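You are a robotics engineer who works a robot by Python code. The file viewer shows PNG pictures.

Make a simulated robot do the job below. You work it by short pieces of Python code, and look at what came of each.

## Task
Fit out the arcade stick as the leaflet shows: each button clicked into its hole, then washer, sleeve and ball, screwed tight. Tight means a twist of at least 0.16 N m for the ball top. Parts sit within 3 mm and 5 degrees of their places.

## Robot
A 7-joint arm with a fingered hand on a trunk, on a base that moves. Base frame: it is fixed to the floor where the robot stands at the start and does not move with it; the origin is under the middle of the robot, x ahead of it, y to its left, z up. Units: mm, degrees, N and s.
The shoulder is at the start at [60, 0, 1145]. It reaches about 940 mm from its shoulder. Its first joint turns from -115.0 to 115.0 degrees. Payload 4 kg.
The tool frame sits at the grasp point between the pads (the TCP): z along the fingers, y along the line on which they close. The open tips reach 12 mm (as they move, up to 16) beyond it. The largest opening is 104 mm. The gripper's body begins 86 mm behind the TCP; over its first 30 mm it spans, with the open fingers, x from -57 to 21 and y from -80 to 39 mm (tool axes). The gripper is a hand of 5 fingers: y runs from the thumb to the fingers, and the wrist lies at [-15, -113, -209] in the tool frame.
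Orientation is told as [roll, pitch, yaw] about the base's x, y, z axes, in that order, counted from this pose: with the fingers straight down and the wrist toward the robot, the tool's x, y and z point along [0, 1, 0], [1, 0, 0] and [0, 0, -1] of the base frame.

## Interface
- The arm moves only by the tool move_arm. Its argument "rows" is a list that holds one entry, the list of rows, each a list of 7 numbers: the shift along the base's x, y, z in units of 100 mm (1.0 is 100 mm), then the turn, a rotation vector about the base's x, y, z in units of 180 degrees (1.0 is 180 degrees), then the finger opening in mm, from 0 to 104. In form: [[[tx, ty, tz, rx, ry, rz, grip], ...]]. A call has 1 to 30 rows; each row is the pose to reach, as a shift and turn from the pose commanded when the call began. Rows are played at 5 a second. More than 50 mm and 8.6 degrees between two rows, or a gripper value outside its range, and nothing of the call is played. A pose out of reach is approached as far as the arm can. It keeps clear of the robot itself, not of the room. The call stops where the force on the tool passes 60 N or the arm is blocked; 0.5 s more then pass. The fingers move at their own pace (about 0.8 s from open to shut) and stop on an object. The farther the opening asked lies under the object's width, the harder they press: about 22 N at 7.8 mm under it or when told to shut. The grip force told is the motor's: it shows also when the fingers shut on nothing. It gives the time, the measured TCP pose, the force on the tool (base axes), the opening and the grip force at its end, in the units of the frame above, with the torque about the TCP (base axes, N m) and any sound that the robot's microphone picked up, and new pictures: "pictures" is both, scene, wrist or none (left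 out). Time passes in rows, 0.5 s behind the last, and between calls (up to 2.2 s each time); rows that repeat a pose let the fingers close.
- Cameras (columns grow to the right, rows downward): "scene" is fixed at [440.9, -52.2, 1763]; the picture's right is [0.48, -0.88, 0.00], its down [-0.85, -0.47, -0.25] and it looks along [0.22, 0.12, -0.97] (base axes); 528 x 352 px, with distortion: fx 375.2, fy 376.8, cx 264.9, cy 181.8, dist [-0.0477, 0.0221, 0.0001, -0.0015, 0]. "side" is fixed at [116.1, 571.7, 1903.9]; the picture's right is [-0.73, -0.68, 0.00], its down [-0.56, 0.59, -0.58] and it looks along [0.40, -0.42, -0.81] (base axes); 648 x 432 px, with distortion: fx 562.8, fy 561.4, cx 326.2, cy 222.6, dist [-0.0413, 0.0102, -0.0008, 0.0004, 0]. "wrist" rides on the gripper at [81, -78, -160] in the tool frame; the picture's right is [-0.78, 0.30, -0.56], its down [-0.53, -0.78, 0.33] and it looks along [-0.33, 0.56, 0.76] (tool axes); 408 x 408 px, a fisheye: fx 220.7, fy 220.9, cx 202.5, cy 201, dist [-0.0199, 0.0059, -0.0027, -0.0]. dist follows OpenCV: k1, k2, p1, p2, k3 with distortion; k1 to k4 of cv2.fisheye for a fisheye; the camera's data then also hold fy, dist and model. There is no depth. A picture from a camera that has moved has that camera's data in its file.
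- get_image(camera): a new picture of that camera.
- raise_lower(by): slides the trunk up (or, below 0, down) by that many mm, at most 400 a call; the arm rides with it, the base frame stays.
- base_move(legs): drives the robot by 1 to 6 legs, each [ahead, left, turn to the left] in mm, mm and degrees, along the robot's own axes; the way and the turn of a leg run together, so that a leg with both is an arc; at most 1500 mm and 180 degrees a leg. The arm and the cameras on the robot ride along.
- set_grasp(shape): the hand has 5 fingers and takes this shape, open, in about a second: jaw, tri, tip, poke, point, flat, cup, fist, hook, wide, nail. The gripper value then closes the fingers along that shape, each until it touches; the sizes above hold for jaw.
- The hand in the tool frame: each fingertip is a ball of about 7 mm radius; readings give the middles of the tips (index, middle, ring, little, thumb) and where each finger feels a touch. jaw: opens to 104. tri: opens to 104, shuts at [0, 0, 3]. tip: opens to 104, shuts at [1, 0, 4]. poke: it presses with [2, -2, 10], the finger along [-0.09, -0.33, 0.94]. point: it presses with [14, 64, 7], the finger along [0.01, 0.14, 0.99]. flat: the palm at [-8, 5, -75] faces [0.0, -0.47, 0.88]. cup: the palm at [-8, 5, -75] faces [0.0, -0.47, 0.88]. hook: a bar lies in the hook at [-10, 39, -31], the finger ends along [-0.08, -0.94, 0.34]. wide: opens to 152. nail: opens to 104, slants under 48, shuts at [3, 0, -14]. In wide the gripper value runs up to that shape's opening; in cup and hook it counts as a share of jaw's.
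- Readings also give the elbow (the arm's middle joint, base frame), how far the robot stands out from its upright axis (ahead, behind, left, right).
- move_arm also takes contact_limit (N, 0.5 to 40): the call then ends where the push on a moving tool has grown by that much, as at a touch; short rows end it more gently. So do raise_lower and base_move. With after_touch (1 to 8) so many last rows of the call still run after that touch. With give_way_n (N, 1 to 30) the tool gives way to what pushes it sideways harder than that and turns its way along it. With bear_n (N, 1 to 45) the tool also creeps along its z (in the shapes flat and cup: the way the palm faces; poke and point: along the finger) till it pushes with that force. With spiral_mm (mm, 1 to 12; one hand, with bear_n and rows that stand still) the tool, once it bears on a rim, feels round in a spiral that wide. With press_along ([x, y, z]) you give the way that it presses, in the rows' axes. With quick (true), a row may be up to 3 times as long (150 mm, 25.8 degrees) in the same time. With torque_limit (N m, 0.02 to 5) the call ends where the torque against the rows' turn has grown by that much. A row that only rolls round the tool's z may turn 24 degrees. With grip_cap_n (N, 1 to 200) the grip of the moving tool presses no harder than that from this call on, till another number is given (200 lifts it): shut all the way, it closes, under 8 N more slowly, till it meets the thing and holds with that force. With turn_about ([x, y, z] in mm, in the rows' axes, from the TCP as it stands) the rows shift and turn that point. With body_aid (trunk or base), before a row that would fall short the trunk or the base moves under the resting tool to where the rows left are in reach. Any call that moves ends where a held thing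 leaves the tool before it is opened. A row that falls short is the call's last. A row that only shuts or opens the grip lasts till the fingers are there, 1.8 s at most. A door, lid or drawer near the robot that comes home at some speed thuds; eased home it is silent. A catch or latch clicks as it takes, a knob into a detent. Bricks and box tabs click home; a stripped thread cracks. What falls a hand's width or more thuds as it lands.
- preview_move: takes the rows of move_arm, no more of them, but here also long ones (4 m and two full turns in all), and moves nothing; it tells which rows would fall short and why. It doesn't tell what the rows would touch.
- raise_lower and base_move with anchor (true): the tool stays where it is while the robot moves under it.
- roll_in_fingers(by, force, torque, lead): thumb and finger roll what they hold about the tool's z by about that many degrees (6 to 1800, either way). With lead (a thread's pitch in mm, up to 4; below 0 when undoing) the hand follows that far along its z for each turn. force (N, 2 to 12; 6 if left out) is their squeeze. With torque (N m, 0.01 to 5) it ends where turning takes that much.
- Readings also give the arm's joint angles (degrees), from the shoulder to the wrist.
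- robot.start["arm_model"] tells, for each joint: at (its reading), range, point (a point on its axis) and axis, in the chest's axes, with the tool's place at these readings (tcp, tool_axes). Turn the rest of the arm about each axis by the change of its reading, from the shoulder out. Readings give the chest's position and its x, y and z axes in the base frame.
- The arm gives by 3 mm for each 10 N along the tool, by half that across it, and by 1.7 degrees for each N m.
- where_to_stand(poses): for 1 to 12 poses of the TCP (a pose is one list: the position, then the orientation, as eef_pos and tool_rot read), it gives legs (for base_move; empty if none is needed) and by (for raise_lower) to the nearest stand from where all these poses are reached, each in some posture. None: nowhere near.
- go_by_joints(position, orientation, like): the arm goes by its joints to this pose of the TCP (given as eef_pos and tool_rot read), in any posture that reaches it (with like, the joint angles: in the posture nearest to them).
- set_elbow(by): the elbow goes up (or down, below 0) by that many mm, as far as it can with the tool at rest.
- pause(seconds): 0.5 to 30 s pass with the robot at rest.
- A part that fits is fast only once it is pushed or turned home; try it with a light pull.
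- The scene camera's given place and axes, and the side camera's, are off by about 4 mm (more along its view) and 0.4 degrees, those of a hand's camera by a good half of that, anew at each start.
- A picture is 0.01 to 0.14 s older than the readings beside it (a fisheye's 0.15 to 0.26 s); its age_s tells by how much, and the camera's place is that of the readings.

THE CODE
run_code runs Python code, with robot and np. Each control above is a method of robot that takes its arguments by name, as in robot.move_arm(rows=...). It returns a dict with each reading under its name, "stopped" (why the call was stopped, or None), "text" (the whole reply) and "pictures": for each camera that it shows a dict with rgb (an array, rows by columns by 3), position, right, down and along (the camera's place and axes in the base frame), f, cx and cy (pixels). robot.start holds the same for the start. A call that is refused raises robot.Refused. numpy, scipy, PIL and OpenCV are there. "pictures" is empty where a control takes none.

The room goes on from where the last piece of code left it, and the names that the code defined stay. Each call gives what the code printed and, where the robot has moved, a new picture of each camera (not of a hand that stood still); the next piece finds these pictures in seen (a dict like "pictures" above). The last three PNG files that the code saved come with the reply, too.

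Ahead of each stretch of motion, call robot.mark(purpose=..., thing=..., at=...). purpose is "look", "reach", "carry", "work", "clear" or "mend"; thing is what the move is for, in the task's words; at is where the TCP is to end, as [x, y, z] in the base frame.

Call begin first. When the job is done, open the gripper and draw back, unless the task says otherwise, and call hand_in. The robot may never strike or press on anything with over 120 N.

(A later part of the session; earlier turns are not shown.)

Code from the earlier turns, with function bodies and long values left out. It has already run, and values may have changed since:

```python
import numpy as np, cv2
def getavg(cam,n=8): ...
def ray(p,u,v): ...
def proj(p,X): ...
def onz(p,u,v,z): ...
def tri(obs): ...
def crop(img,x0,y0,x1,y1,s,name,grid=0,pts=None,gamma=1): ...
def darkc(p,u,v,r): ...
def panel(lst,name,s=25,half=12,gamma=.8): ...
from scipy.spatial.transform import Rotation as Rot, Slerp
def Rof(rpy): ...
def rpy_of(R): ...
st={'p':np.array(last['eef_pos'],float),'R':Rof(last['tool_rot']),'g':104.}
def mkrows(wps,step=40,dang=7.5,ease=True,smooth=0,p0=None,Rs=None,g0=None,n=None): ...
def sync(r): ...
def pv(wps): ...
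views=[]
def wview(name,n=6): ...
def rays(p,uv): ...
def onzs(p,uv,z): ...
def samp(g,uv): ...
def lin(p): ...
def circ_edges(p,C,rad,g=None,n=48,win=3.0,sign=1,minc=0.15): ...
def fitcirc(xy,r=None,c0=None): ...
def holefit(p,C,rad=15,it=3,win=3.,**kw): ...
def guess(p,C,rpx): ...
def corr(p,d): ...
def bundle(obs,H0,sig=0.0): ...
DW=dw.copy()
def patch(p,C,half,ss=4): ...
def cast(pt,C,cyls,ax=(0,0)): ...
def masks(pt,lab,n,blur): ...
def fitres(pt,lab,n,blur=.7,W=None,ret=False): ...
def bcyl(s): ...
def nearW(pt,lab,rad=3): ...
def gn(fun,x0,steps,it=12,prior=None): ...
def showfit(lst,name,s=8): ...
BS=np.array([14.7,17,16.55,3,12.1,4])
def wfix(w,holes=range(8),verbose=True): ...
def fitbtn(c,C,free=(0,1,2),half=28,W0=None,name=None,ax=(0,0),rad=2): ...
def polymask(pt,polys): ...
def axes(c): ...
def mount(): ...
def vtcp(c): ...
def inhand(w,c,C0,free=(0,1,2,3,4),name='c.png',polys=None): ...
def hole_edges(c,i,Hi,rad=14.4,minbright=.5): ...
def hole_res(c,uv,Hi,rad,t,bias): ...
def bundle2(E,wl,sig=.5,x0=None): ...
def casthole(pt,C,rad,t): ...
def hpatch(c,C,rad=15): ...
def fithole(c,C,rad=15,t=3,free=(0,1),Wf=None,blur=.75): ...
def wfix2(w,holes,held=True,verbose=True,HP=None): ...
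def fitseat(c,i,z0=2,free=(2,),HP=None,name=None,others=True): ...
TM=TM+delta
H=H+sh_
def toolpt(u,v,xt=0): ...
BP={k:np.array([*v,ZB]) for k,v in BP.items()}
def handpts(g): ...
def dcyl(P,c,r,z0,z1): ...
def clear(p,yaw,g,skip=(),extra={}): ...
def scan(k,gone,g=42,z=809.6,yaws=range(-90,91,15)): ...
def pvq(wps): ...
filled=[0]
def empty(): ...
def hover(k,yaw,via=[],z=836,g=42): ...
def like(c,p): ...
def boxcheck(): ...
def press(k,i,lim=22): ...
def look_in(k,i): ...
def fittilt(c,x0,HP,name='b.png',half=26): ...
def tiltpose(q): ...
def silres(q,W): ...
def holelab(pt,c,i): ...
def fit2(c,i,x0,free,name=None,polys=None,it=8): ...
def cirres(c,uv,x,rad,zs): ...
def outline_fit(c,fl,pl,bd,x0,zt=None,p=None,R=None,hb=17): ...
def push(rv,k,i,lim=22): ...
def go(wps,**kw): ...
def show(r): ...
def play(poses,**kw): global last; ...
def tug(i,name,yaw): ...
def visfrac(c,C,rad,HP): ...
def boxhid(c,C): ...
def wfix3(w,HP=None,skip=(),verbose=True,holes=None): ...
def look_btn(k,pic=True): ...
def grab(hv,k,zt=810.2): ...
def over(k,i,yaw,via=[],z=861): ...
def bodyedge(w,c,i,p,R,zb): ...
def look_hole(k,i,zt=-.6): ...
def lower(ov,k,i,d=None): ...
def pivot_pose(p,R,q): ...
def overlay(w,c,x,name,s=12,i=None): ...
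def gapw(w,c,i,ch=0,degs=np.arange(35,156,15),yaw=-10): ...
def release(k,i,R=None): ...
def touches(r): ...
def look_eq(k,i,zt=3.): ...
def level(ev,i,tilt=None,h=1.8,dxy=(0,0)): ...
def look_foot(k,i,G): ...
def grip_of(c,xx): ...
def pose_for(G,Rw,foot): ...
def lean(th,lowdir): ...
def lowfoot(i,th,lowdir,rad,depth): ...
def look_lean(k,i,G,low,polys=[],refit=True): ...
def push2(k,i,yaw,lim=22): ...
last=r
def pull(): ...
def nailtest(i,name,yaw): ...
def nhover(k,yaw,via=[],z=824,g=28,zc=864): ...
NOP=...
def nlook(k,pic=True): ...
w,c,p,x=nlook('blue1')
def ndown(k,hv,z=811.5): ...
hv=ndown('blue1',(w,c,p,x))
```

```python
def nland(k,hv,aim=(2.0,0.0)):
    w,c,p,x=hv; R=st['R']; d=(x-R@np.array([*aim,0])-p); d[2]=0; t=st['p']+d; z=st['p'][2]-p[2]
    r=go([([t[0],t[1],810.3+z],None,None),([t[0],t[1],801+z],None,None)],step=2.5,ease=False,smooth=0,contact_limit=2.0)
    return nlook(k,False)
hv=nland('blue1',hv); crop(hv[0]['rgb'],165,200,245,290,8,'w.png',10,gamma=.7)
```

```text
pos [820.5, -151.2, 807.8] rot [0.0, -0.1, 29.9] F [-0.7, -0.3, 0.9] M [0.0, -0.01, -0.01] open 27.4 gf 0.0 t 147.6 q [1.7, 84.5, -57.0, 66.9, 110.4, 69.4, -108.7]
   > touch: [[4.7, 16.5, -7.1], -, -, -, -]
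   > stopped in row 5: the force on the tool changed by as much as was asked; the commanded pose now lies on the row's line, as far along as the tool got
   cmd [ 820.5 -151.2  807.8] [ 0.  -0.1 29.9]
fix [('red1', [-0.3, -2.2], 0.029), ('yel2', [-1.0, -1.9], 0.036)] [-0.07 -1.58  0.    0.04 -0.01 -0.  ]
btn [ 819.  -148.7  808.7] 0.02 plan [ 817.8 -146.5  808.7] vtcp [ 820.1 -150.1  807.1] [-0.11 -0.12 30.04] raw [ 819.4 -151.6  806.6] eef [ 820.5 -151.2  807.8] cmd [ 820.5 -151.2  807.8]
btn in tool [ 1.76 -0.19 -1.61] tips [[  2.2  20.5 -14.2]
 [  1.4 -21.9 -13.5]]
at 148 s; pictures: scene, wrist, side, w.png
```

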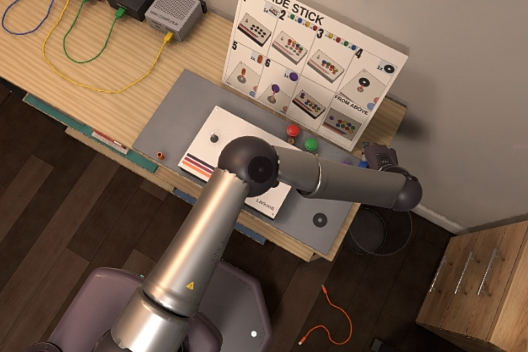

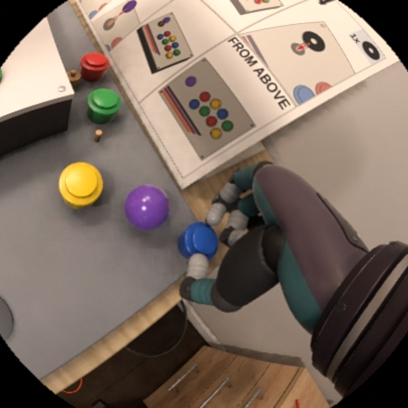

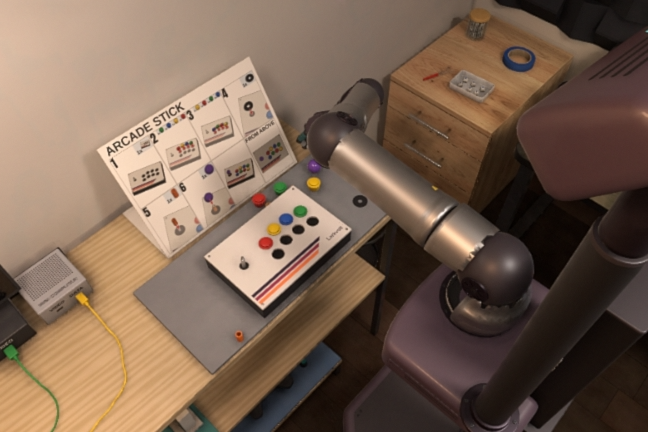

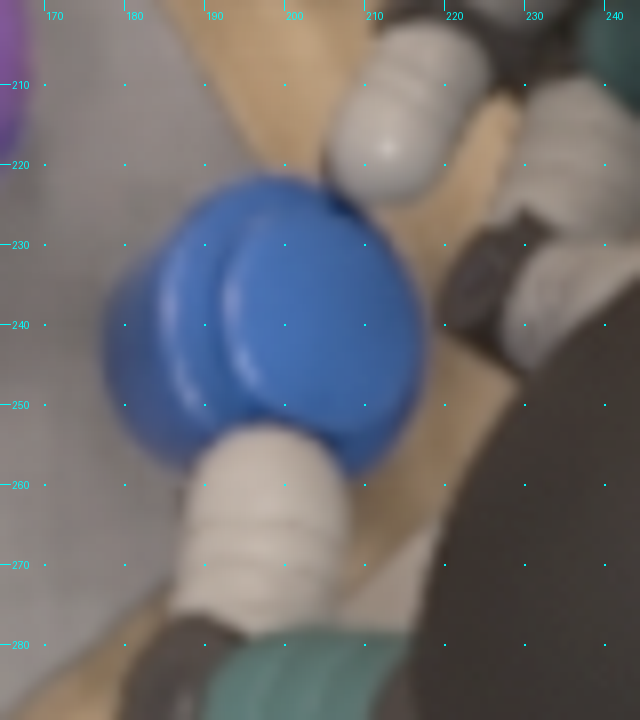

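```python
def nclose(cap=10):
    p,R=st['p'],st['R']
    r=play([(p,R,st['g'])]*3+[(p,R,10)]*2,bear_n=3,grip_cap_n=cap); show(r); print(r['fingertips'][0],r['fingertips'][4])
    w=wview('closed'); crop(w['rgb'],165,200,245,290,8,'w.png',10,gamma=.7); return w
w=nclose()
```

```text
pos [819.9, -151.5, 805.7] rot [0.0, -0.1, 29.9] F [-0.3, -0.5, 2.7] M [0.06, -0.03, 0.0] open 24.0 gf 9.8 t 149.8 q [1.7, 84.5, -57.0, 66.8, 110.4, 69.4, -108.8]
   > mean force: [0.38, -0.19, 2.51]
   > touch: [[2.6, 14.0, -9.4], -, -, -, [-2.1, -15.1, -6.6]]
[1.6, 18.7, -14.4] [2.4, -19.8, -14.6]
at 150 s; pictures: scene, wrist, side, w.png
```

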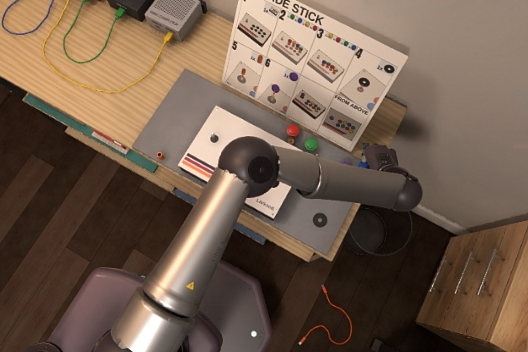

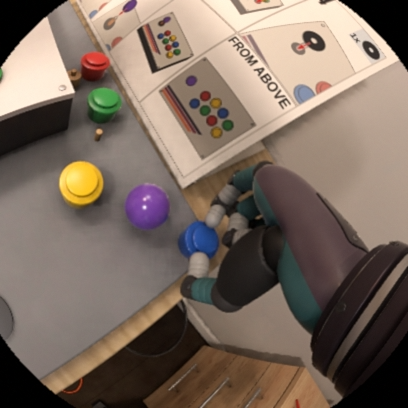

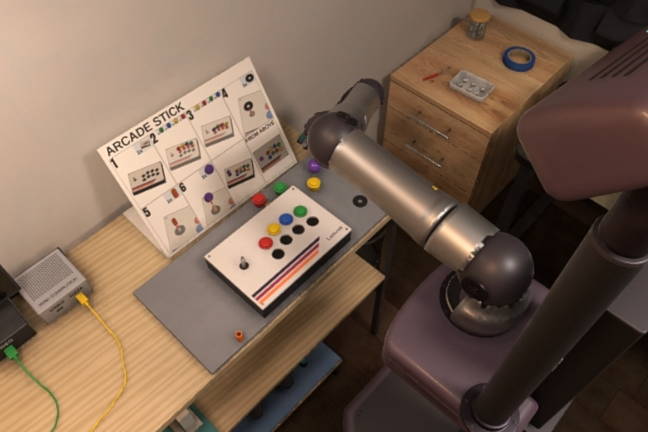

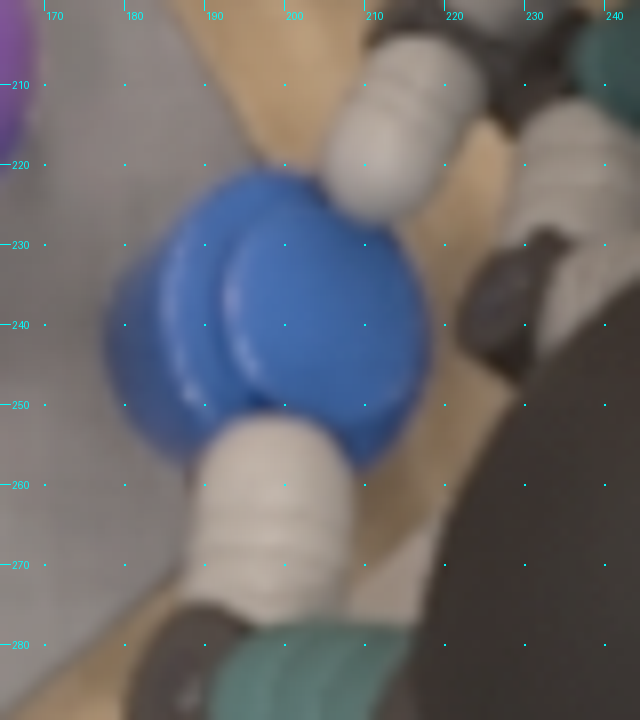

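```python
vn=[v for v in views if v['name']=='now'][-1]
print(vn['tips'][[0,4]], w['tips'][[0,4]])
panel([(vn,203,240),(w,203,240)],'p.png',s=9,half=36,gamma=.7)
for v,i in ((vn,2),):
    c=wfix3(v,NOP,skip=(2,)); p,R=vtcp(c); print('seated btn in tool',(R.T@(H[i]-p)).round(2))
c=wfix3(w,NOP,skip=('blue1',)); p,R=vtcp(c)
NHP=[(178,292),(179,280),(185,272),(186,256),(192,249),(203,248),(210,256),(211,275),(215,275),(217,258),(224,248),(219,238),(224,226),(210,229),(203,224),(203,212),(210,199),(220,184),(229,177),(234,168),(254,158),(270,156),(408,150),(408,408),(300,408),(283,300),(276,284),(250,302),(226,314),(204,305),(186,302)]
for fr in [(0,1),(0,1,3,4),(0,1,2,3,4)]:
    x,e=fitbtn(c,[819,-148.7,808.7],free=fr,W0=lambda pt:polymask(pt,[NHP]),half=26); print(x.round(1),round(e,4),(R.T@(x[:3]-p)).round(2))
```

```text
[[  3.1  18.6 -12.4]
 [  2.7 -14.4 -14.1]] [[  1.6  18.7 -14.4]
 [  2.4 -19.8 -14.6]]
fix [(4, [-0.2, 0.5]), (5, [0.2, 0.1]), (6, [0.2, -0.4]), ('s0', [0.1, 0.4]), ('s1', [-0.0, 0.5])] [-0.14  0.38  1.01 -0.03  0.01  0.04]
seated btn in tool [1.48 0.85 0.29]
fix [('red1', [0.6, -0.5], 0.027), ('yel2', [0.1, -0.4], 0.035)] [-0.26 -0.19 -0.14  0.01 -0.02 -0.01]
[ 819.8 -148.3  808.7    0.     0. ] 0.017 [ 1.43  0.77 -2.98]
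[ 819.2 -148.2  808.7   -1.8   -2.3] 0.0163 [ 1.86  0.31 -2.98]
[ 819.6 -148.3  808.1   -1.9   -2.4] 0.0163 [ 1.56  0.58 -2.42]
at 150 s; pictures: p.png
```

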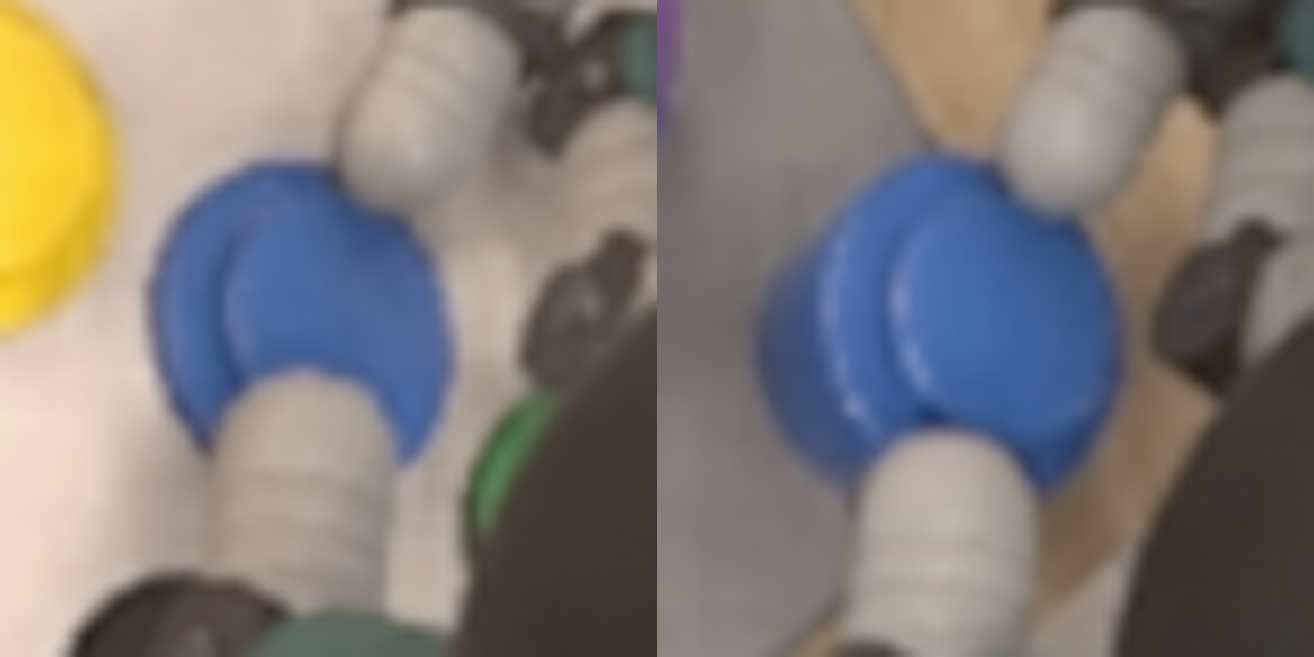

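```python
robot.mark(purpose='carry',thing='blue button',at=[653,155,838])
p=st['p']; r=go([(p+[0,0,10],None,None)],step=8,ease=False)
print(r['fingertips'][0],r['fingertips'][4])
def nheld(w,c,o,free=(0,1,3,4),name=None,HP=None):
    p,R=vtcp(c); ax=Rot.from_matrix(R@Rof([0,0,rpy_of(R)[2]]).T).as_rotvec(degrees=True)[:2]
    x,e=fitbtn(c,p+R@o,free=free,W0=lambda pt:polymask(pt,[HP or NHP]),half=26,name=name,ax=ax)
    print('held',x.round(1),round(e,4),'in tool',(R.T@(x[:3]-p)).round(2),'vtcp',p.round(1)); return x,R.T@(x[:3]-p)
w2=wview('lift'); c=wfix3(w2,NOP,skip=('blue1',))
x,o=nheld(w2,c,np.array([1.5,.7,-2.9])); nheld(w2,c,np.array([1.5,.7,-2.9]),free=(0,1,2,3,4))
panel([(w,203,240),(w2,203,240)],'p.png',s=9,half=36,gamma=.7)
```

```text
pos [817.9, -150.1, 814.0] rot [-0.1, 0.0, 29.9] F [-0.2, 0.6, -0.1] M [0.0, 0.0, -0.01] open 23.1 gf 9.9 t 150.8 q [1.3, 83.4, -57.2, 67.9, 109.7, 69.7, -108.7]
   > touch: [[0.2, 12.9, -9.4], -, -, -, [-1.1, -15.3, -6.7]]
   cmd [ 819.9 -151.5  815.7] [ 0.  -0.1 29.9]
[1.6, 18.7, -14.4] [2.0, -20.4, -13.6]
fix [('red1', [2.5, 0.7], 0.025), ('yel2', [1.2, -0.5], 0.036)] [-1.3   0.1  -0.11 -0.01 -0.04 -0.03]
held [ 818.7 -148.2  817.6   -3.2    5.2] 0.0175 in tool [ 1.09  0.87 -2.9 ] vtcp [ 818.5 -149.6  814.7]
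held [ 820.2 -148.6  815.4   -3.4    4.1] 0.0173 in tool [-0.06  2.03 -0.74] vtcp [ 818.5 -149.6  814.7]
at 151 s; pictures: scene, wrist, side, p.png
```

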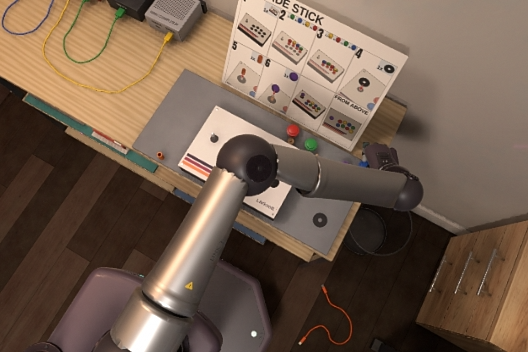

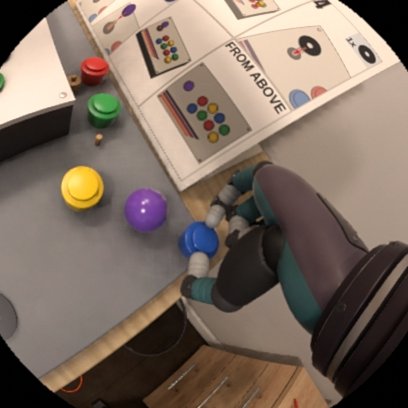

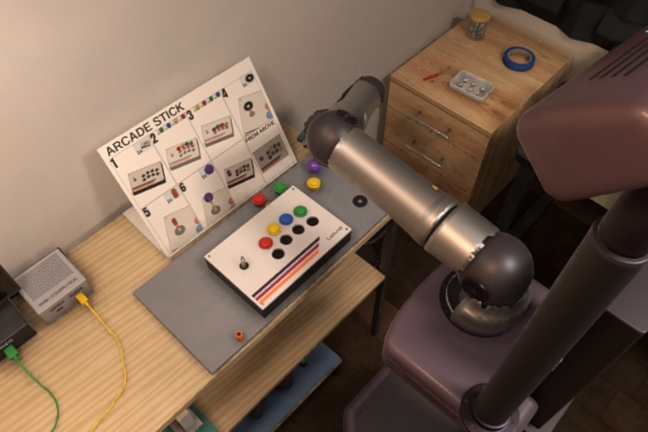

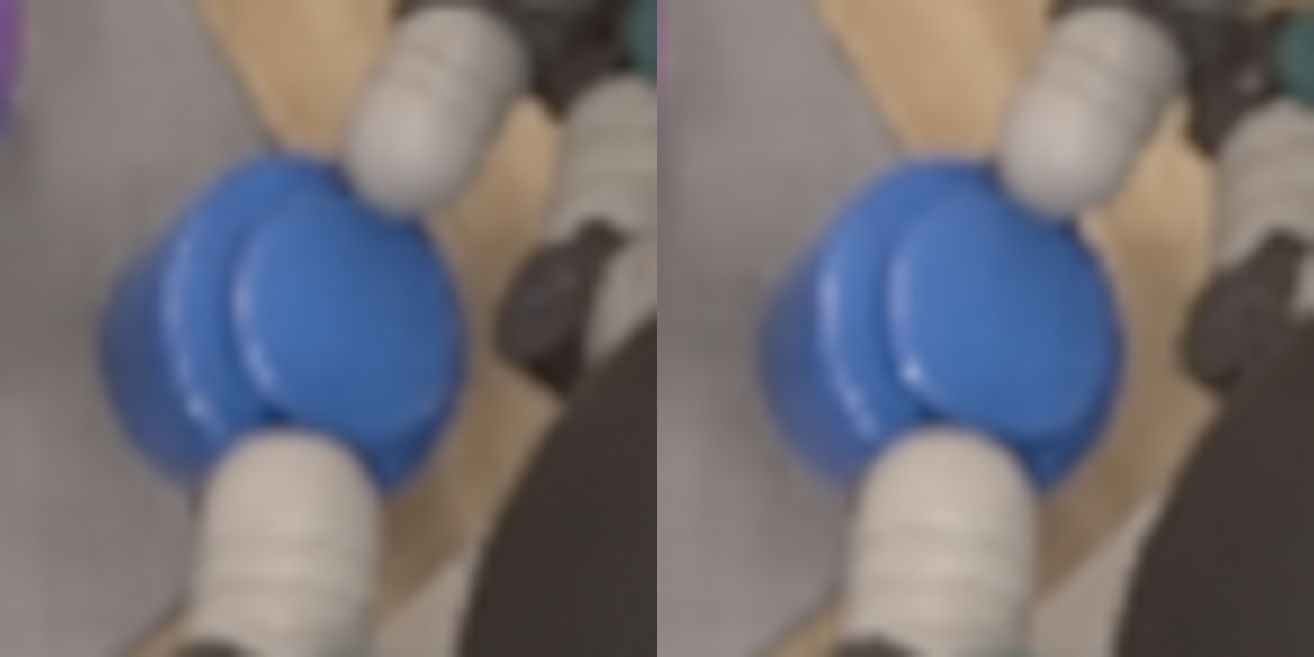

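```python
def hold_of(x,c):
    p,R=vtcp(c); a=Rot.from_rotvec(np.radians([x[3],x[4],0])).apply([0,0,1]); return R.T@(x[:3]-p),R.T@a
def hand_for(G,C,yaw,up=(0,0,1)):
    o,a=G; R=Rof([0,0,yaw]); ab=R@a; v=np.cross(ab,up); s_=np.linalg.norm(v)
    R2=(Rot.from_rotvec(v/s_*np.arcsin(s_)).as_matrix() if s_>1e-9 else np.eye(3))@R
    return np.array(C,float)-R2@o,R2
xx=x.copy(); xx[3:]=[-2.3,6.3]; G=hold_of(xx,c); print(G)
def ncarry(G,i,yaw,zc=877,zu=862.5,via=[]):
    t,R=hand_for(G,[*H[i,:2],zu],yaw); p=st['p']
    wps=[([p[0],p[1],zc-8],None,None)]+via+[([t[0],t[1],zc],R,None),(t,None,None)]
    if not pvq(wps): return
    return go(wps,smooth=.6,step=35)
r=ncarry(G,4,30); print(r['fingertips'][0],r['fingertips'][4])
def nover(G,i,name='b.png',free=(0,1,3,4)):
    w=wview('over'); c=wfix3(w,NOP,skip=(i,)); p,R=vtcp(c); a=R@G[1]; x0=np.r_[p+R@G[0],np.degrees([-a[1],a[0]])]
    x,e=fit2(c,i,x0,free,name=name,polys=[NHP])
    a=Rot.from_rotvec(np.radians([x[3],x[4],0])).apply([0,0,1]); foot=x[:3]-16.8*a
    print('pred',(x0-np.r_[H[i],0,0]).round(1),'fit',(x-np.r_[H[i],0,0]).round(1),round(e,3),'foot',(foot-H[i]).round(1),'vtcp',p.round(1),rpy_of(R).round(1),'cmd',st['p'].round(1))
    crop(w['rgb'],160,205,235,280,8,'w.png',10,gamma=.7)
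    return w,c,x,foot
ov=nover(G,4)
```

```text
(array([ 1.08718825,  0.87354057, -2.89872644]), array([-0.02310802,  0.11534829, -0.99305629]))
preview: every row is in reach
pos [651.3, 156.5, 858.7] rot [-1.3, -6.2, 29.9] F [0.2, -0.2, -0.6] M [0.0, 0.01, -0.01] open 23.0 gf 10.0 t 154.0 q [-49.4, 62.3, -51.5, 125.7, 137.8, 59.9, -128.4]
   > touch: [[0.9, 13.0, -9.0], -, -, -, [-1.0, -15.2, -6.7]]
   cmd [652.1 155.7 859.5] [-1.3 -6.6 30.1]
[1.6, 18.7, -14.4] [2.0, -20.4, -13.6]
fix [(7, [-2.1, -0.4]), ('s3', [-2.8, 1.0])] [ 0.6  -1.44  0.42  0.06  0.03 -0.02]
pred [-0.4  1.8 21.4 -0.2  0.4] fit [ 0.9  1.6 21.4  3.4 -1.3] 0.066 foot [1.3 2.5 4.6] vtcp [651.7 157.5 859.1] [-1.3 -6.2 30. ] cmd [652.1 155.7 859.5]
at 154 s; pictures: scene, wrist, side, b.png, w.png
```

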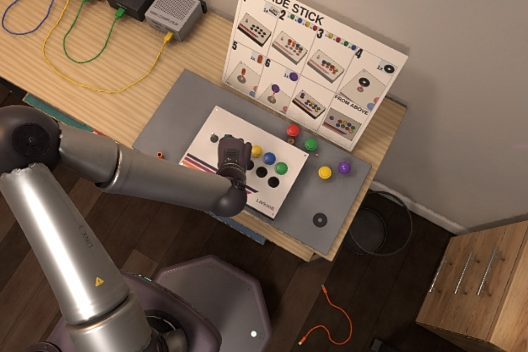

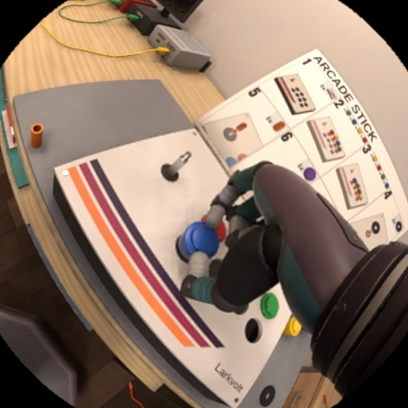

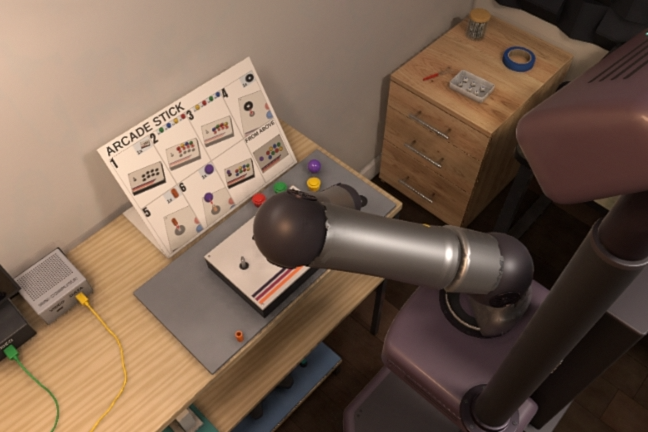

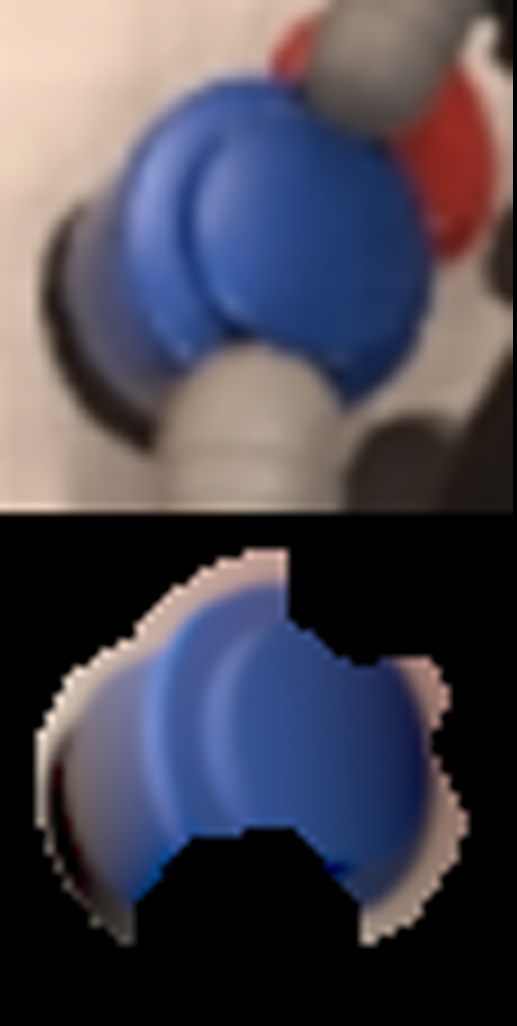

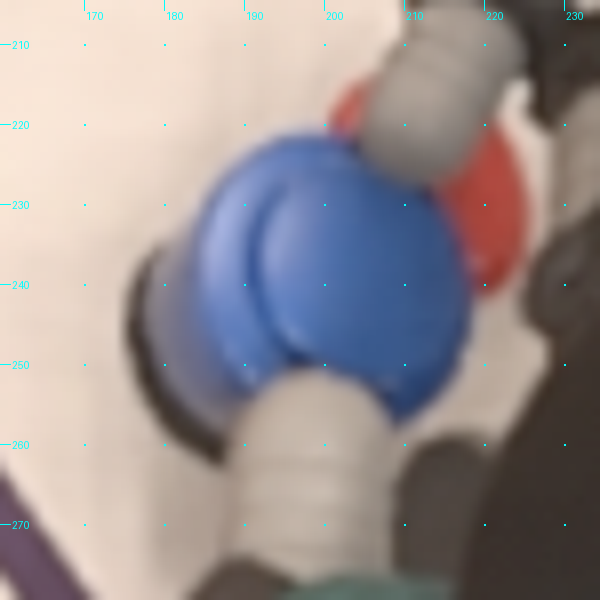

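```python
def fitrecess(c):
    C=np.array([683.7,230.5,840.6]); return C
def fit3(c,i,x0,free,name=None,it=10,polys=None,rb=None):
    """x=[button xyz, tilt, hole dx, dy]"""
    polys=[NHP] if polys is None else polys
    x=np.r_[x0,0,0][:7].astype(float); free=list(free); pt=patch(c,x[:3]-[0,0,5],30)
    nb=np.zeros(len(pt['d']),int)
    for j in range(8):
        if j==i: continue
        l=cast(pt,H[j],bcyl(BS)[1:]) if j in filled else casthole(pt,H[j],15.05,4.2)
        nb|=(l>0)
    nbW=1-nearW(pt,nb,2) if nb.any() else 1
    cy=[(13.9,-16.8,-15.8),(14.35,-15.8,0),(16.55,0,3),(12.1,3,7)]
    def B_(z):
        l=cast(pt,z[:3],cy,z[3:5]); return np.array([0,1,1,1,2,3,4,5,6])[l]
    def L(z):
        lab=B_(z); hl=casthole(pt,H[i]+[z[5],z[6],0],15.05,4.2)
        # the near rim hides what is under the panel
        t=(H[i,2]-pt['o'][2])/pt['d'][:,2]; Q=pt['o']+t[:,None]*pt['d']
        a=Rot.from_rotvec(np.radians([z[3],z[4],0])).apply([0,0,1]); q=Q-z[:3]; s_=q@a; rr=np.linalg.norm(q-s_[:,None]*a,axis=1)
        if (z[:3]-16.8*a)[2]-14*np.hypot(*a[:2])<H[i,2]:
            up=cast(pt,z[:3],[(14.35,-(z[2]-H[i,2]),0)]+cy[2:],z[3:5])>0
            lab=np.where((hl==0)&~up,0,lab)
        return np.where(lab>0,lab,np.where(hl>0,7,0))
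    for rep in range(2):
        inner=nearW(pt,B_(x),0.1)
        W=nearW(pt,L(x),3)*polymask(pt,polys)
        if nb.any():
            core=cv2.erode((masks(pt,(B_(x)>0).astype(int),2,.3)[...,1]>.5).astype(np.uint8),np.ones((3,3),np.uint8))
            W=W*np.maximum(nbW,core)
        def f(y):
            z=x.copy(); z[free]=y; return fitres(pt,L(z),8,W=W)
        y,e=gn(f,x[free],np.array([.3,.3,.3,1,1,.3,.3])[free],it); x[free]=y
    if name: showfit([(pt,fitres(pt,L(x),8,W=W,ret=True)[1]*W[...,None])],name,8)
    return x,e*np.sqrt(W.size/W.sum())
w=ov[0]; c=corr(w,DW); p,R=vtcp(c); print('raw vtcp',p.round(1),w['tcp'],st['p'].round(1))
a=R@G[1]; x0=np.r_[p+R@G[0],np.degrees([-a[1],a[0]])]
for fr in [(0,1,5,6),(0,1,3,4,5,6),(0,1,2,3,4,5,6)]:
    x,e=fit3(c,4,x0,fr,name='b%d.png'%len(fr)); a=Rot.from_rotvec(np.radians([x[3],x[4],0])).apply([0,0,1])
    Hh=H[4]+[x[5],x[6],0]; print(round(e,4),'rel',(x[:3]-Hh).round(1),'tilt',x[3:5].round(1),'hole shift',x[5:].round(1),'foot',(x[:3]-16.8*a-Hh).round(1),'in tool',(R.T@(x[:3]-p)).round(1))
for j in (7,): print(j,fithole(c,H[j],15.05,4.2,Wf=lambda pt:polymask(pt,[NOP]))[0][:2]-H[j,:2])
```

```text
raw vtcp [650.4 156.5 858.3] [651.3 156.5 858.7] [652.1 155.7 859.5]
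0.0475 rel [ 1.6  1.9 20.6] tilt [-0.2  0.4] hole shift [-2.3 -1. ] foot [1.5 1.8 3.8] in tool [ 0.6  1.8 -2.8]
0.0472 rel [ 1.6  1.7 20.6] tilt [1.4 2.9] hole shift [-2.4 -1.1] foot [0.7 2.1 3.9] in tool [ 0.5  1.6 -2.8]
0.0471 rel [ 2.7  1.4 19.1] tilt [0.8 2.9] hole shift [-2.4 -1.1] foot [1.9 1.7 2.4] in tool [-0.3  2.3 -1.2]
7 [-2.08159922 -0.39744868]
at 154 s; pictures: b4.png, b6.png, b7.png
```

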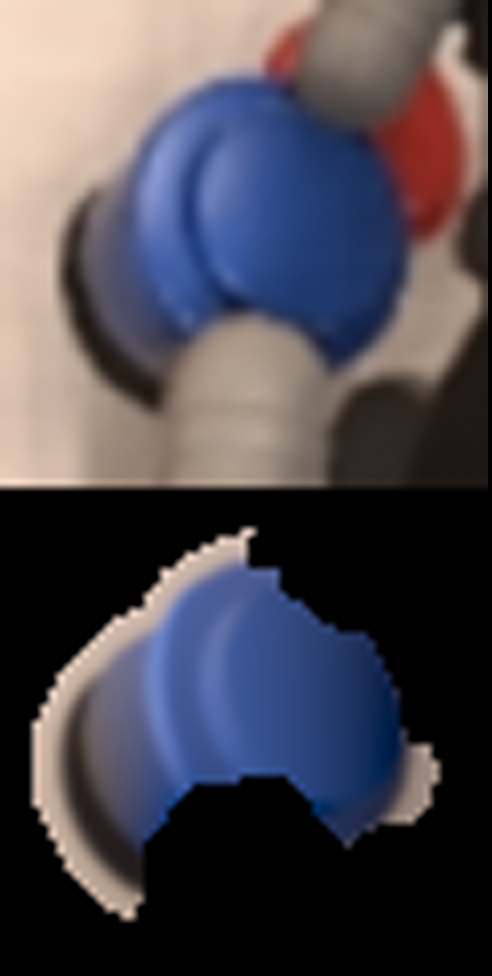

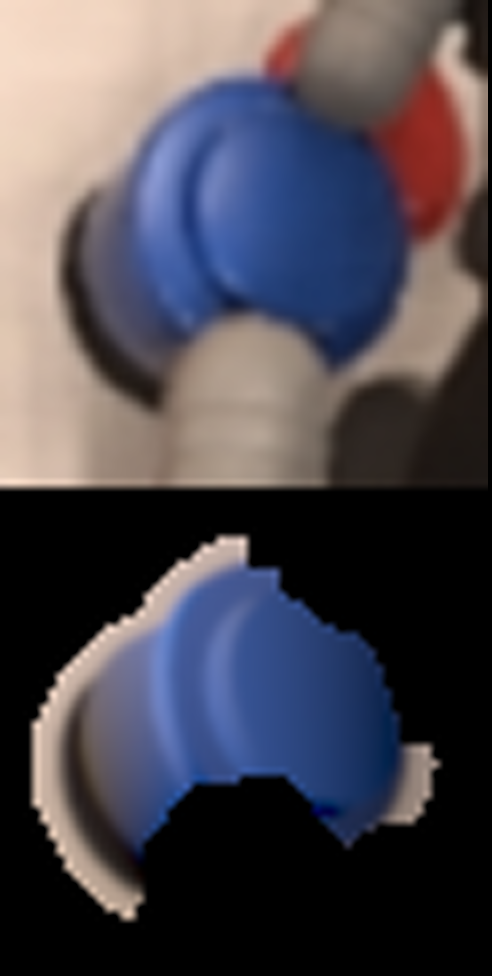

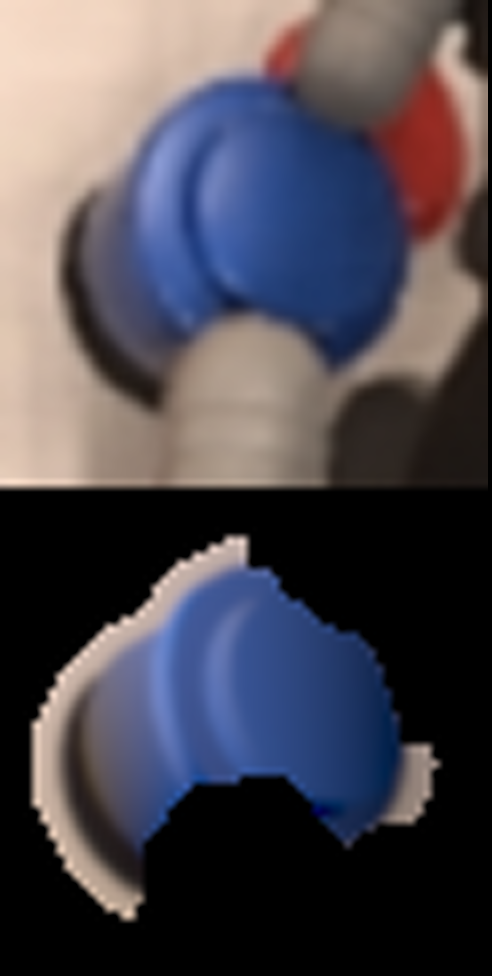

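```python
def nfit(i,G,lm=(),name='b.png',frees=[(0,1,5,6),(0,1,3,4,5,6)],dz=None):
    w=wview('nf'); c=corr(w,DW); p,R=vtcp(c)
    a=R@G[1]; x0=np.r_[p+R@G[0],np.degrees([-a[1],a[0]])]
    print('raw vtcp',p.round(1),rpy_of(R).round(1),'eef',w['tcp'],'cmd',st['p'].round(1))
    for fr in frees:
        x,e=fit3(c,i,x0,fr,name=name); a=Rot.from_rotvec(np.radians([x[3],x[4],0])).apply([0,0,1])
        Hh=H[i]+[x[5],x[6],0]; print(round(e,4),'rel',(x[:3]-Hh).round(1),'tilt',x[3:5].round(1),'hole shift',x[5:].round(1),'foot',(x[:3]-16.8*a-Hh).round(1),'in tool',(R.T@(x[:3]-p)).round(1))
    for j in empty():
        if j!=i and visfrac(c,H[j],15,NOP)>.6: print('hole',j,(fithole(c,H[j],15.05,4.2,Wf=lambda pt:polymask(pt,[NOP]))[0][:2]-H[j,:2]).round(1))
    return w,c,x
G=(np.array([0.9,1.2,-3.4]),G[1]); w_prev=ov[0]
p=st['p']; r=go([(p+[-.4,-2.2,-2],None,None),(p+[-.4,-2.2,-4.2],None,None)],step=2.2,ease=False,smooth=0,contact_limit=2)
w,c,x=nfit(4,G); panel([(w_prev,197,242),(w,197,242)],'p.png',s=10,half=30,gamma=.7)
```

```text
pos [651.5, 152.9, 855.5] rot [-1.2, -6.2, 29.8] F [0.1, -0.5, 0.6] M [0.0, 0.04, 0.0] open 23.0 gf 10.1 t 155.1 q [-48.8, 63.2, -51.1, 125.5, 138.3, 60.6, -128.9]
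   > touch: [[0.2, 13.4, -9.7], -, -, -, [-0.4, -14.7, -7.3]]
   cmd [651.7 153.5 855.3] [-1.3 -6.6 30.1]
raw vtcp [652.1 154.8 853.4] [-1.2 -6.3 29.9] eef [651.5 152.9 855.5] cmd [651.7 153.5 855.3]
0.0428 rel [ 5.5 -7.2 16.3] tilt [-0.1  0.4] hole shift [-4.7  6.4] foot [ 5.4 -7.2 -0.5] in tool [ 0.8  1.6 -3.4]
0.0425 rel [ 0.6 -1.2 16.3] tilt [ 5.5 -1.1] hole shift [0.4 0.2] foot [ 0.9  0.4 -0.4] in tool [ 0.5  1.7 -3.3]
hole 7 [ 1.1 -1.2]
at 155 s; pictures: scene, wrist, side, b.png, p.png
```

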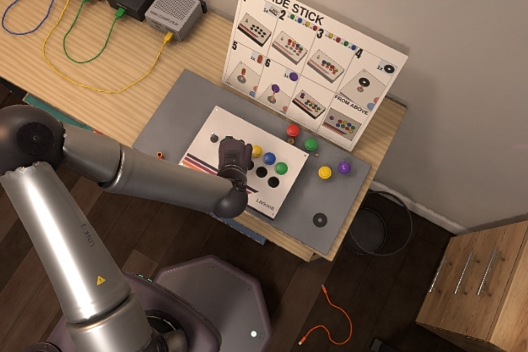

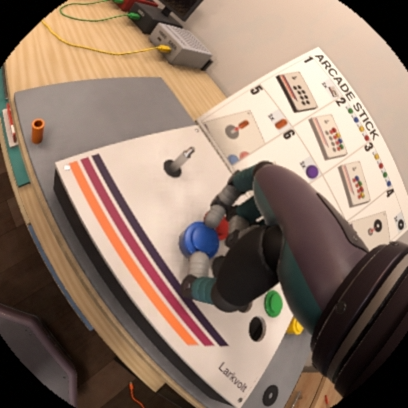

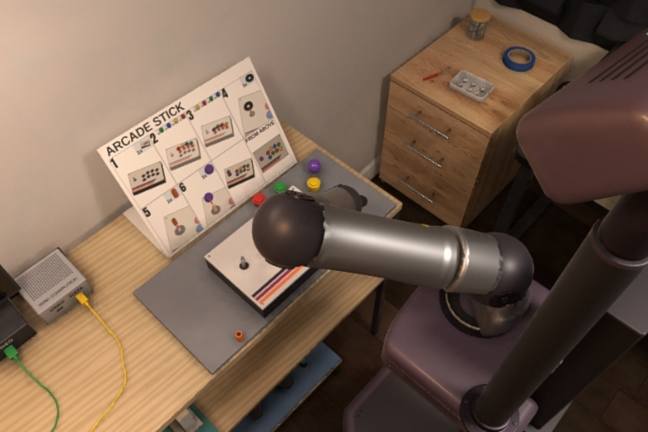

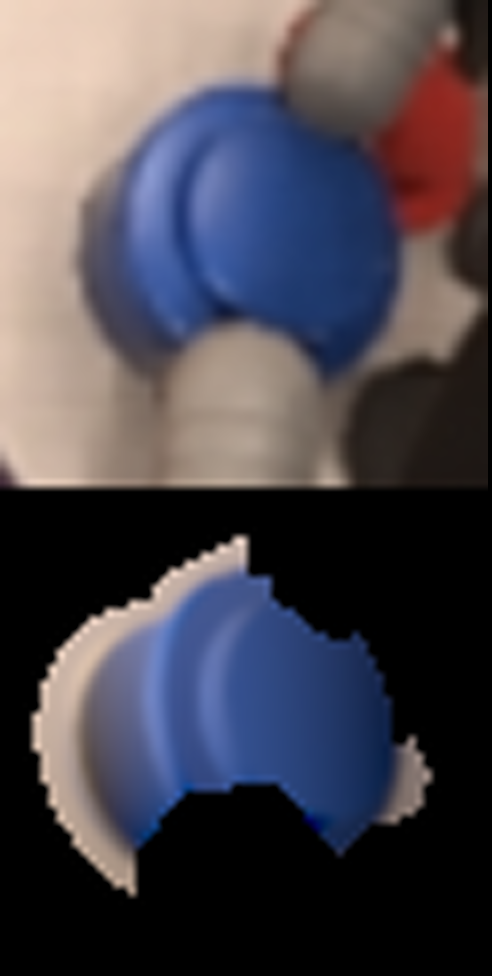

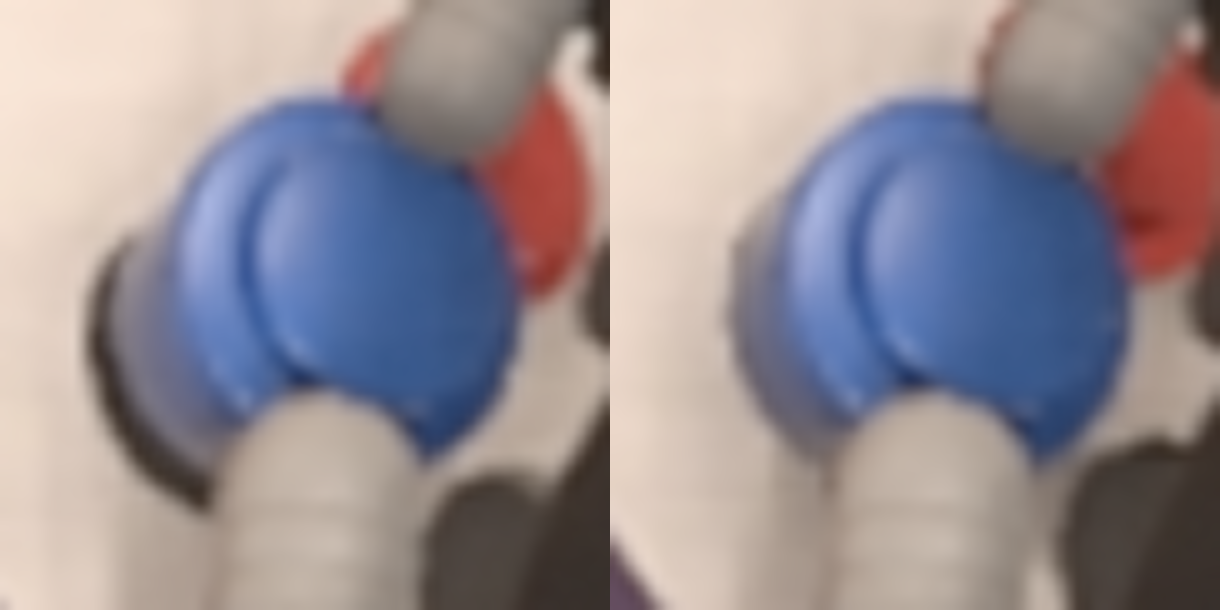

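```python
p=st['p']; r=go([(p+[0,0,-20],None,None)],step=3,ease=False,smooth=0,contact_limit=4)
w_prev=w; w=wview('in'); panel([(w_prev,197,242),(w,197,242)],'p.png',s=10,half=30,gamma=.7); print(r['fingertips'][0],r['fingertips'][4], vtcp(corr(w,DW))[0].round(1))
```

```text
pos [652.7, 153.9, 839.1] rot [-1.3, -6.1, 29.9] F [4.1, -1.6, -2.4] M [0.03, 0.08, 0.0] open 23.0 gf 9.8 t 157.1 q [-48.0, 65.7, -49.5, 124.5, 140.7, 61.3, -129.9]
   > touch: [[-0.1, 15.3, -8.1], -, -, -, [-1.8, -12.6, -6.4]]
   > heard: snap
   > stopped in row 7: the force on the tool changed by as much as was asked; the commanded pose now lies on the row's line, as far along as the tool got
   cmd [652.7 153.9 839.1] [-1.3 -6.1 29.9]
[2.5, 19.9, -13.2] [1.7, -19.6, -14.8] [652.9 153.1 838.8]
at 157 s; pictures: scene, wrist, side, p.png
```

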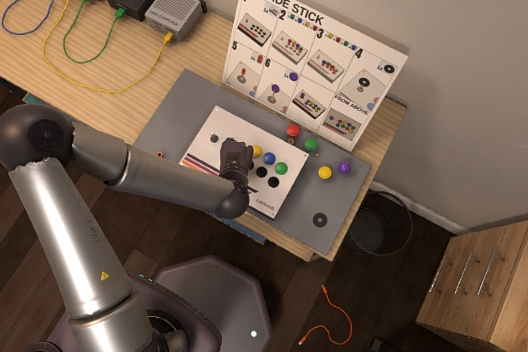

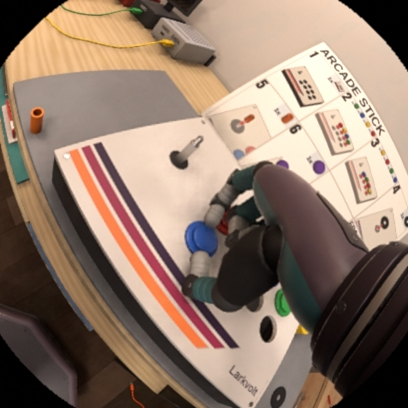

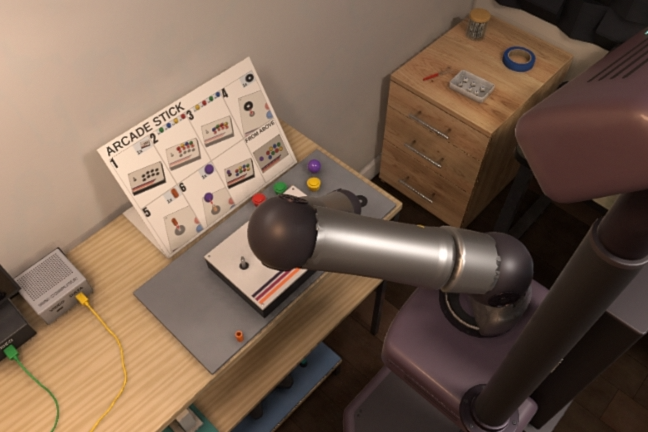

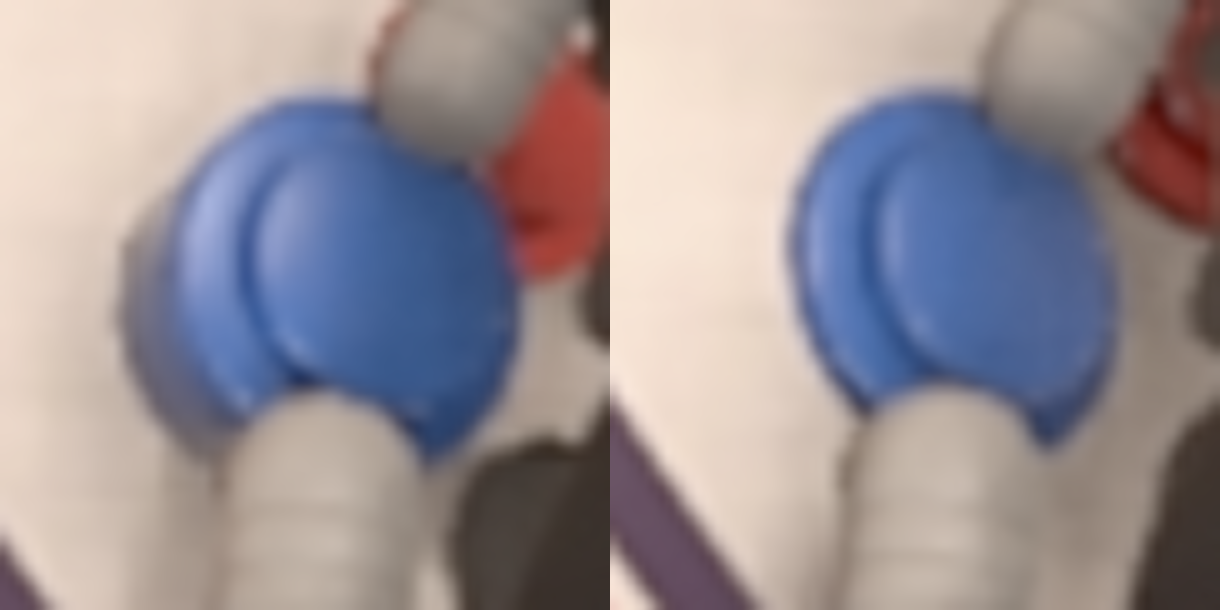

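```python
def npull(name,i,dz=4,lim=5):
    robot.mark(purpose='work',thing=name+' button',at=[float(v) for v in (*H[i,:2].round(),841)])
    F=np.array(last['contact_force']); d=np.r_[np.clip(F[:2]*.25,-1,1),dz]
    r=go([(st['p']+d,None,None)],n=4,ease=False,hold=2,contact_limit=lim)
    w=wview('pull'); crop(w['rgb'],165,205,235,275,7,'p.png',10,gamma=.7); return r
r=npull('blue',4)
```

```text
pos [652.1, 154.8, 844.5] rot [-1.3, -6.2, 29.8] F [-0.1, -1.0, 0.0] M [-0.02, 0.01, 0.0] open 6.9 gf 9.8 t 158.9 q [-48.2, 64.9, -50.0, 124.8, 140.0, 61.1, -129.6]
   > mean force: [0.74, 0.35, -1.05]
   > stopped in row 6: the held thing left the tool; the commanded pose is now the measured one
   cmd [652.1 154.8 844.5] [-1.3 -6.2 29.8]
at 159 s; pictures: scene, wrist, side, p.png
```

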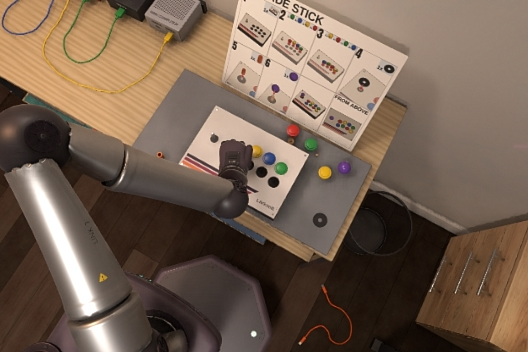

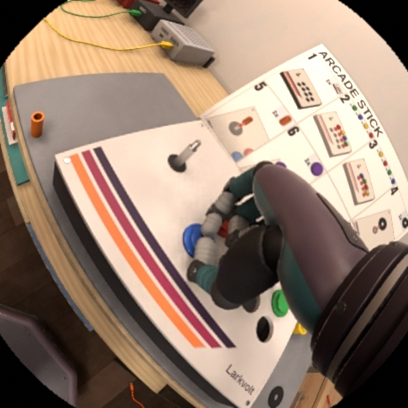

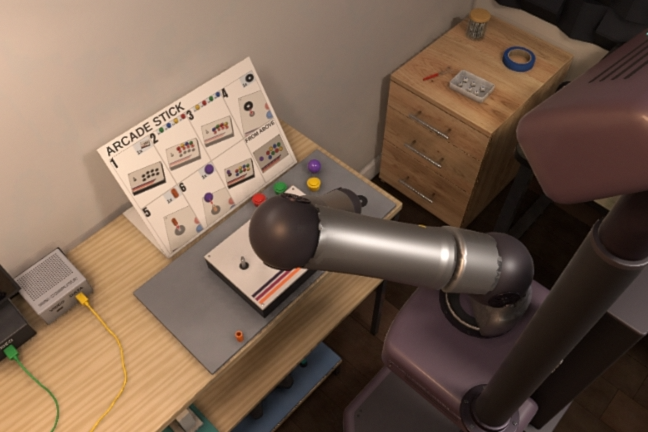

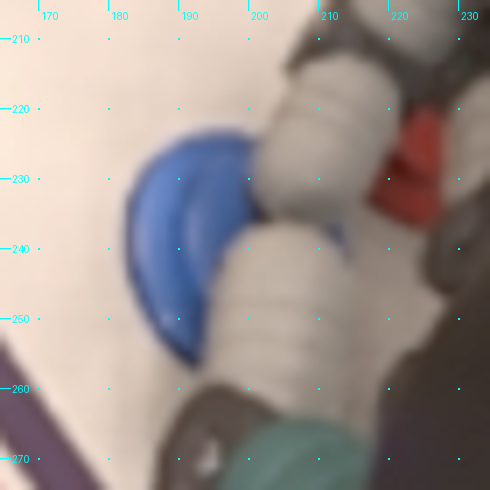

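```python
filled.append(4); BP.pop('blue1')
w=views[-1]; c=corr(w,DW)
wv=[v for v in views if v['name']=='blue1'][0]; c0=corr(wv,DW); p,R=vtcp(c0)
def intool(uv,xt=2):
    d=R.T@ray(c0,*uv); o=R.T@(c0['position']-p); t=(xt-o[0])/d[0]; return (o+t*d).round(1),round(t/220.7,2)
for nm,uv,xt in [('thumb tip',(197,262),1.5),('thumb IP',(189,287),1),('thumb MCP',(226,297),0),('idx tip',(212,216),2.2),('idx DIP',(221,201),3),('idx PIP',(235,183),4),('idx MCP',(258,167),6),('mid DIP/PIP',(228,236),-9),('mid PIP',(240,212),-10)]:
    print(nm,intool(uv,xt))
print(proj(c0,p+R@np.array([2.2,20.5,-14.2])),proj(c0,p+R@np.array([1.5,-21.3,-14.5])))
for k,yaws in (('red1',(90,100,105)),('green1',(80,90,105))):
    for yaw in yaws:
        Rr=Rof([0,0,yaw]); t=BP[k]-2*Rr[:,0]; print(k,yaw,end=' '); pvq([([653,155,875],None,None),([t[0],t[1],875],Rr,None),([t[0],t[1],804],None,None)])
print(last['text'])
```

```text
thumb tip (array([  1.5, -20.9,  -8.8]), 0.8)
thumb IP (array([  1. , -42.2,  -9. ]), 0.77)
thumb MCP (array([ -0. , -49.2, -54.3]), 0.6)
idx tip (array([ 2.2, 23.3, -8.9]), 0.88)
idx DIP (array([  3. ,  36. , -17.5]), 0.88)
idx PIP (array([  4. ,  48.4, -33.3]), 0.86)
idx MCP (array([  6. ,  48.2, -62.8]), 0.78)
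mid DIP/PIP (array([ -9. ,   5.1, -24.8]), 0.81)
mid PIP (array([-10. ,  27.3, -31.2]), 0.84)
[214.72362064 216.95993396] [200.80773756 261.69911299]
red1 90 preview: every row is in reach
red1 100 preview: every row is in reach
red1 105 preview: every row is in reach
green1 80 preview: every row is in reach
green1 90 preview: every row is in reach
green1 105 preview: every row is in reach
clock: 158.9
eef_pos: [652.1, 154.8, 844.5]
tool_rot: [-1.3, -6.2, 29.8]
contact_force: [-0.1, -1.0, 0.0]
mean force: [0.74, 0.35, -1.05]
moment: [-0.02, 0.01, 0.0]
opening: 6.9
grip_force: 9.8
shape: nail
fingertips: [[4.7, 7.1, -17.2], [-7.7, -2.1, -59.1], [-24.6, -3.7, -65.0], [-37.3, -4.4, -70.0], [2.7, -6.7, -18.2]]
joint angles: [-48.2, 64.9, -50.0, 124.8, 140.0, 61.1, -129.6]
elbow: [442.2, 299.6, 1292.4]
joints allow a turn about the tool's z of: [360.0, -90.0]
trunk travel left (down, up): [-725.0, 265.0]
robot x, y, heading: [170.8, 60.6, 0.3]
stands out: [526.0, 276.0, 321.0, 276.0]
chest position: [172.6, 61.5, 1145.4]
chest axes: [[1.0, 0.0056, -0.0013], [-0.0056, 1.0, -0.0014], [0.0013, 0.0014, 1.0]]
stopped in row 6: the held thing left the tool; the commanded pose is now the measured one
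at 159 s; pictures: scene, wrist, side
```

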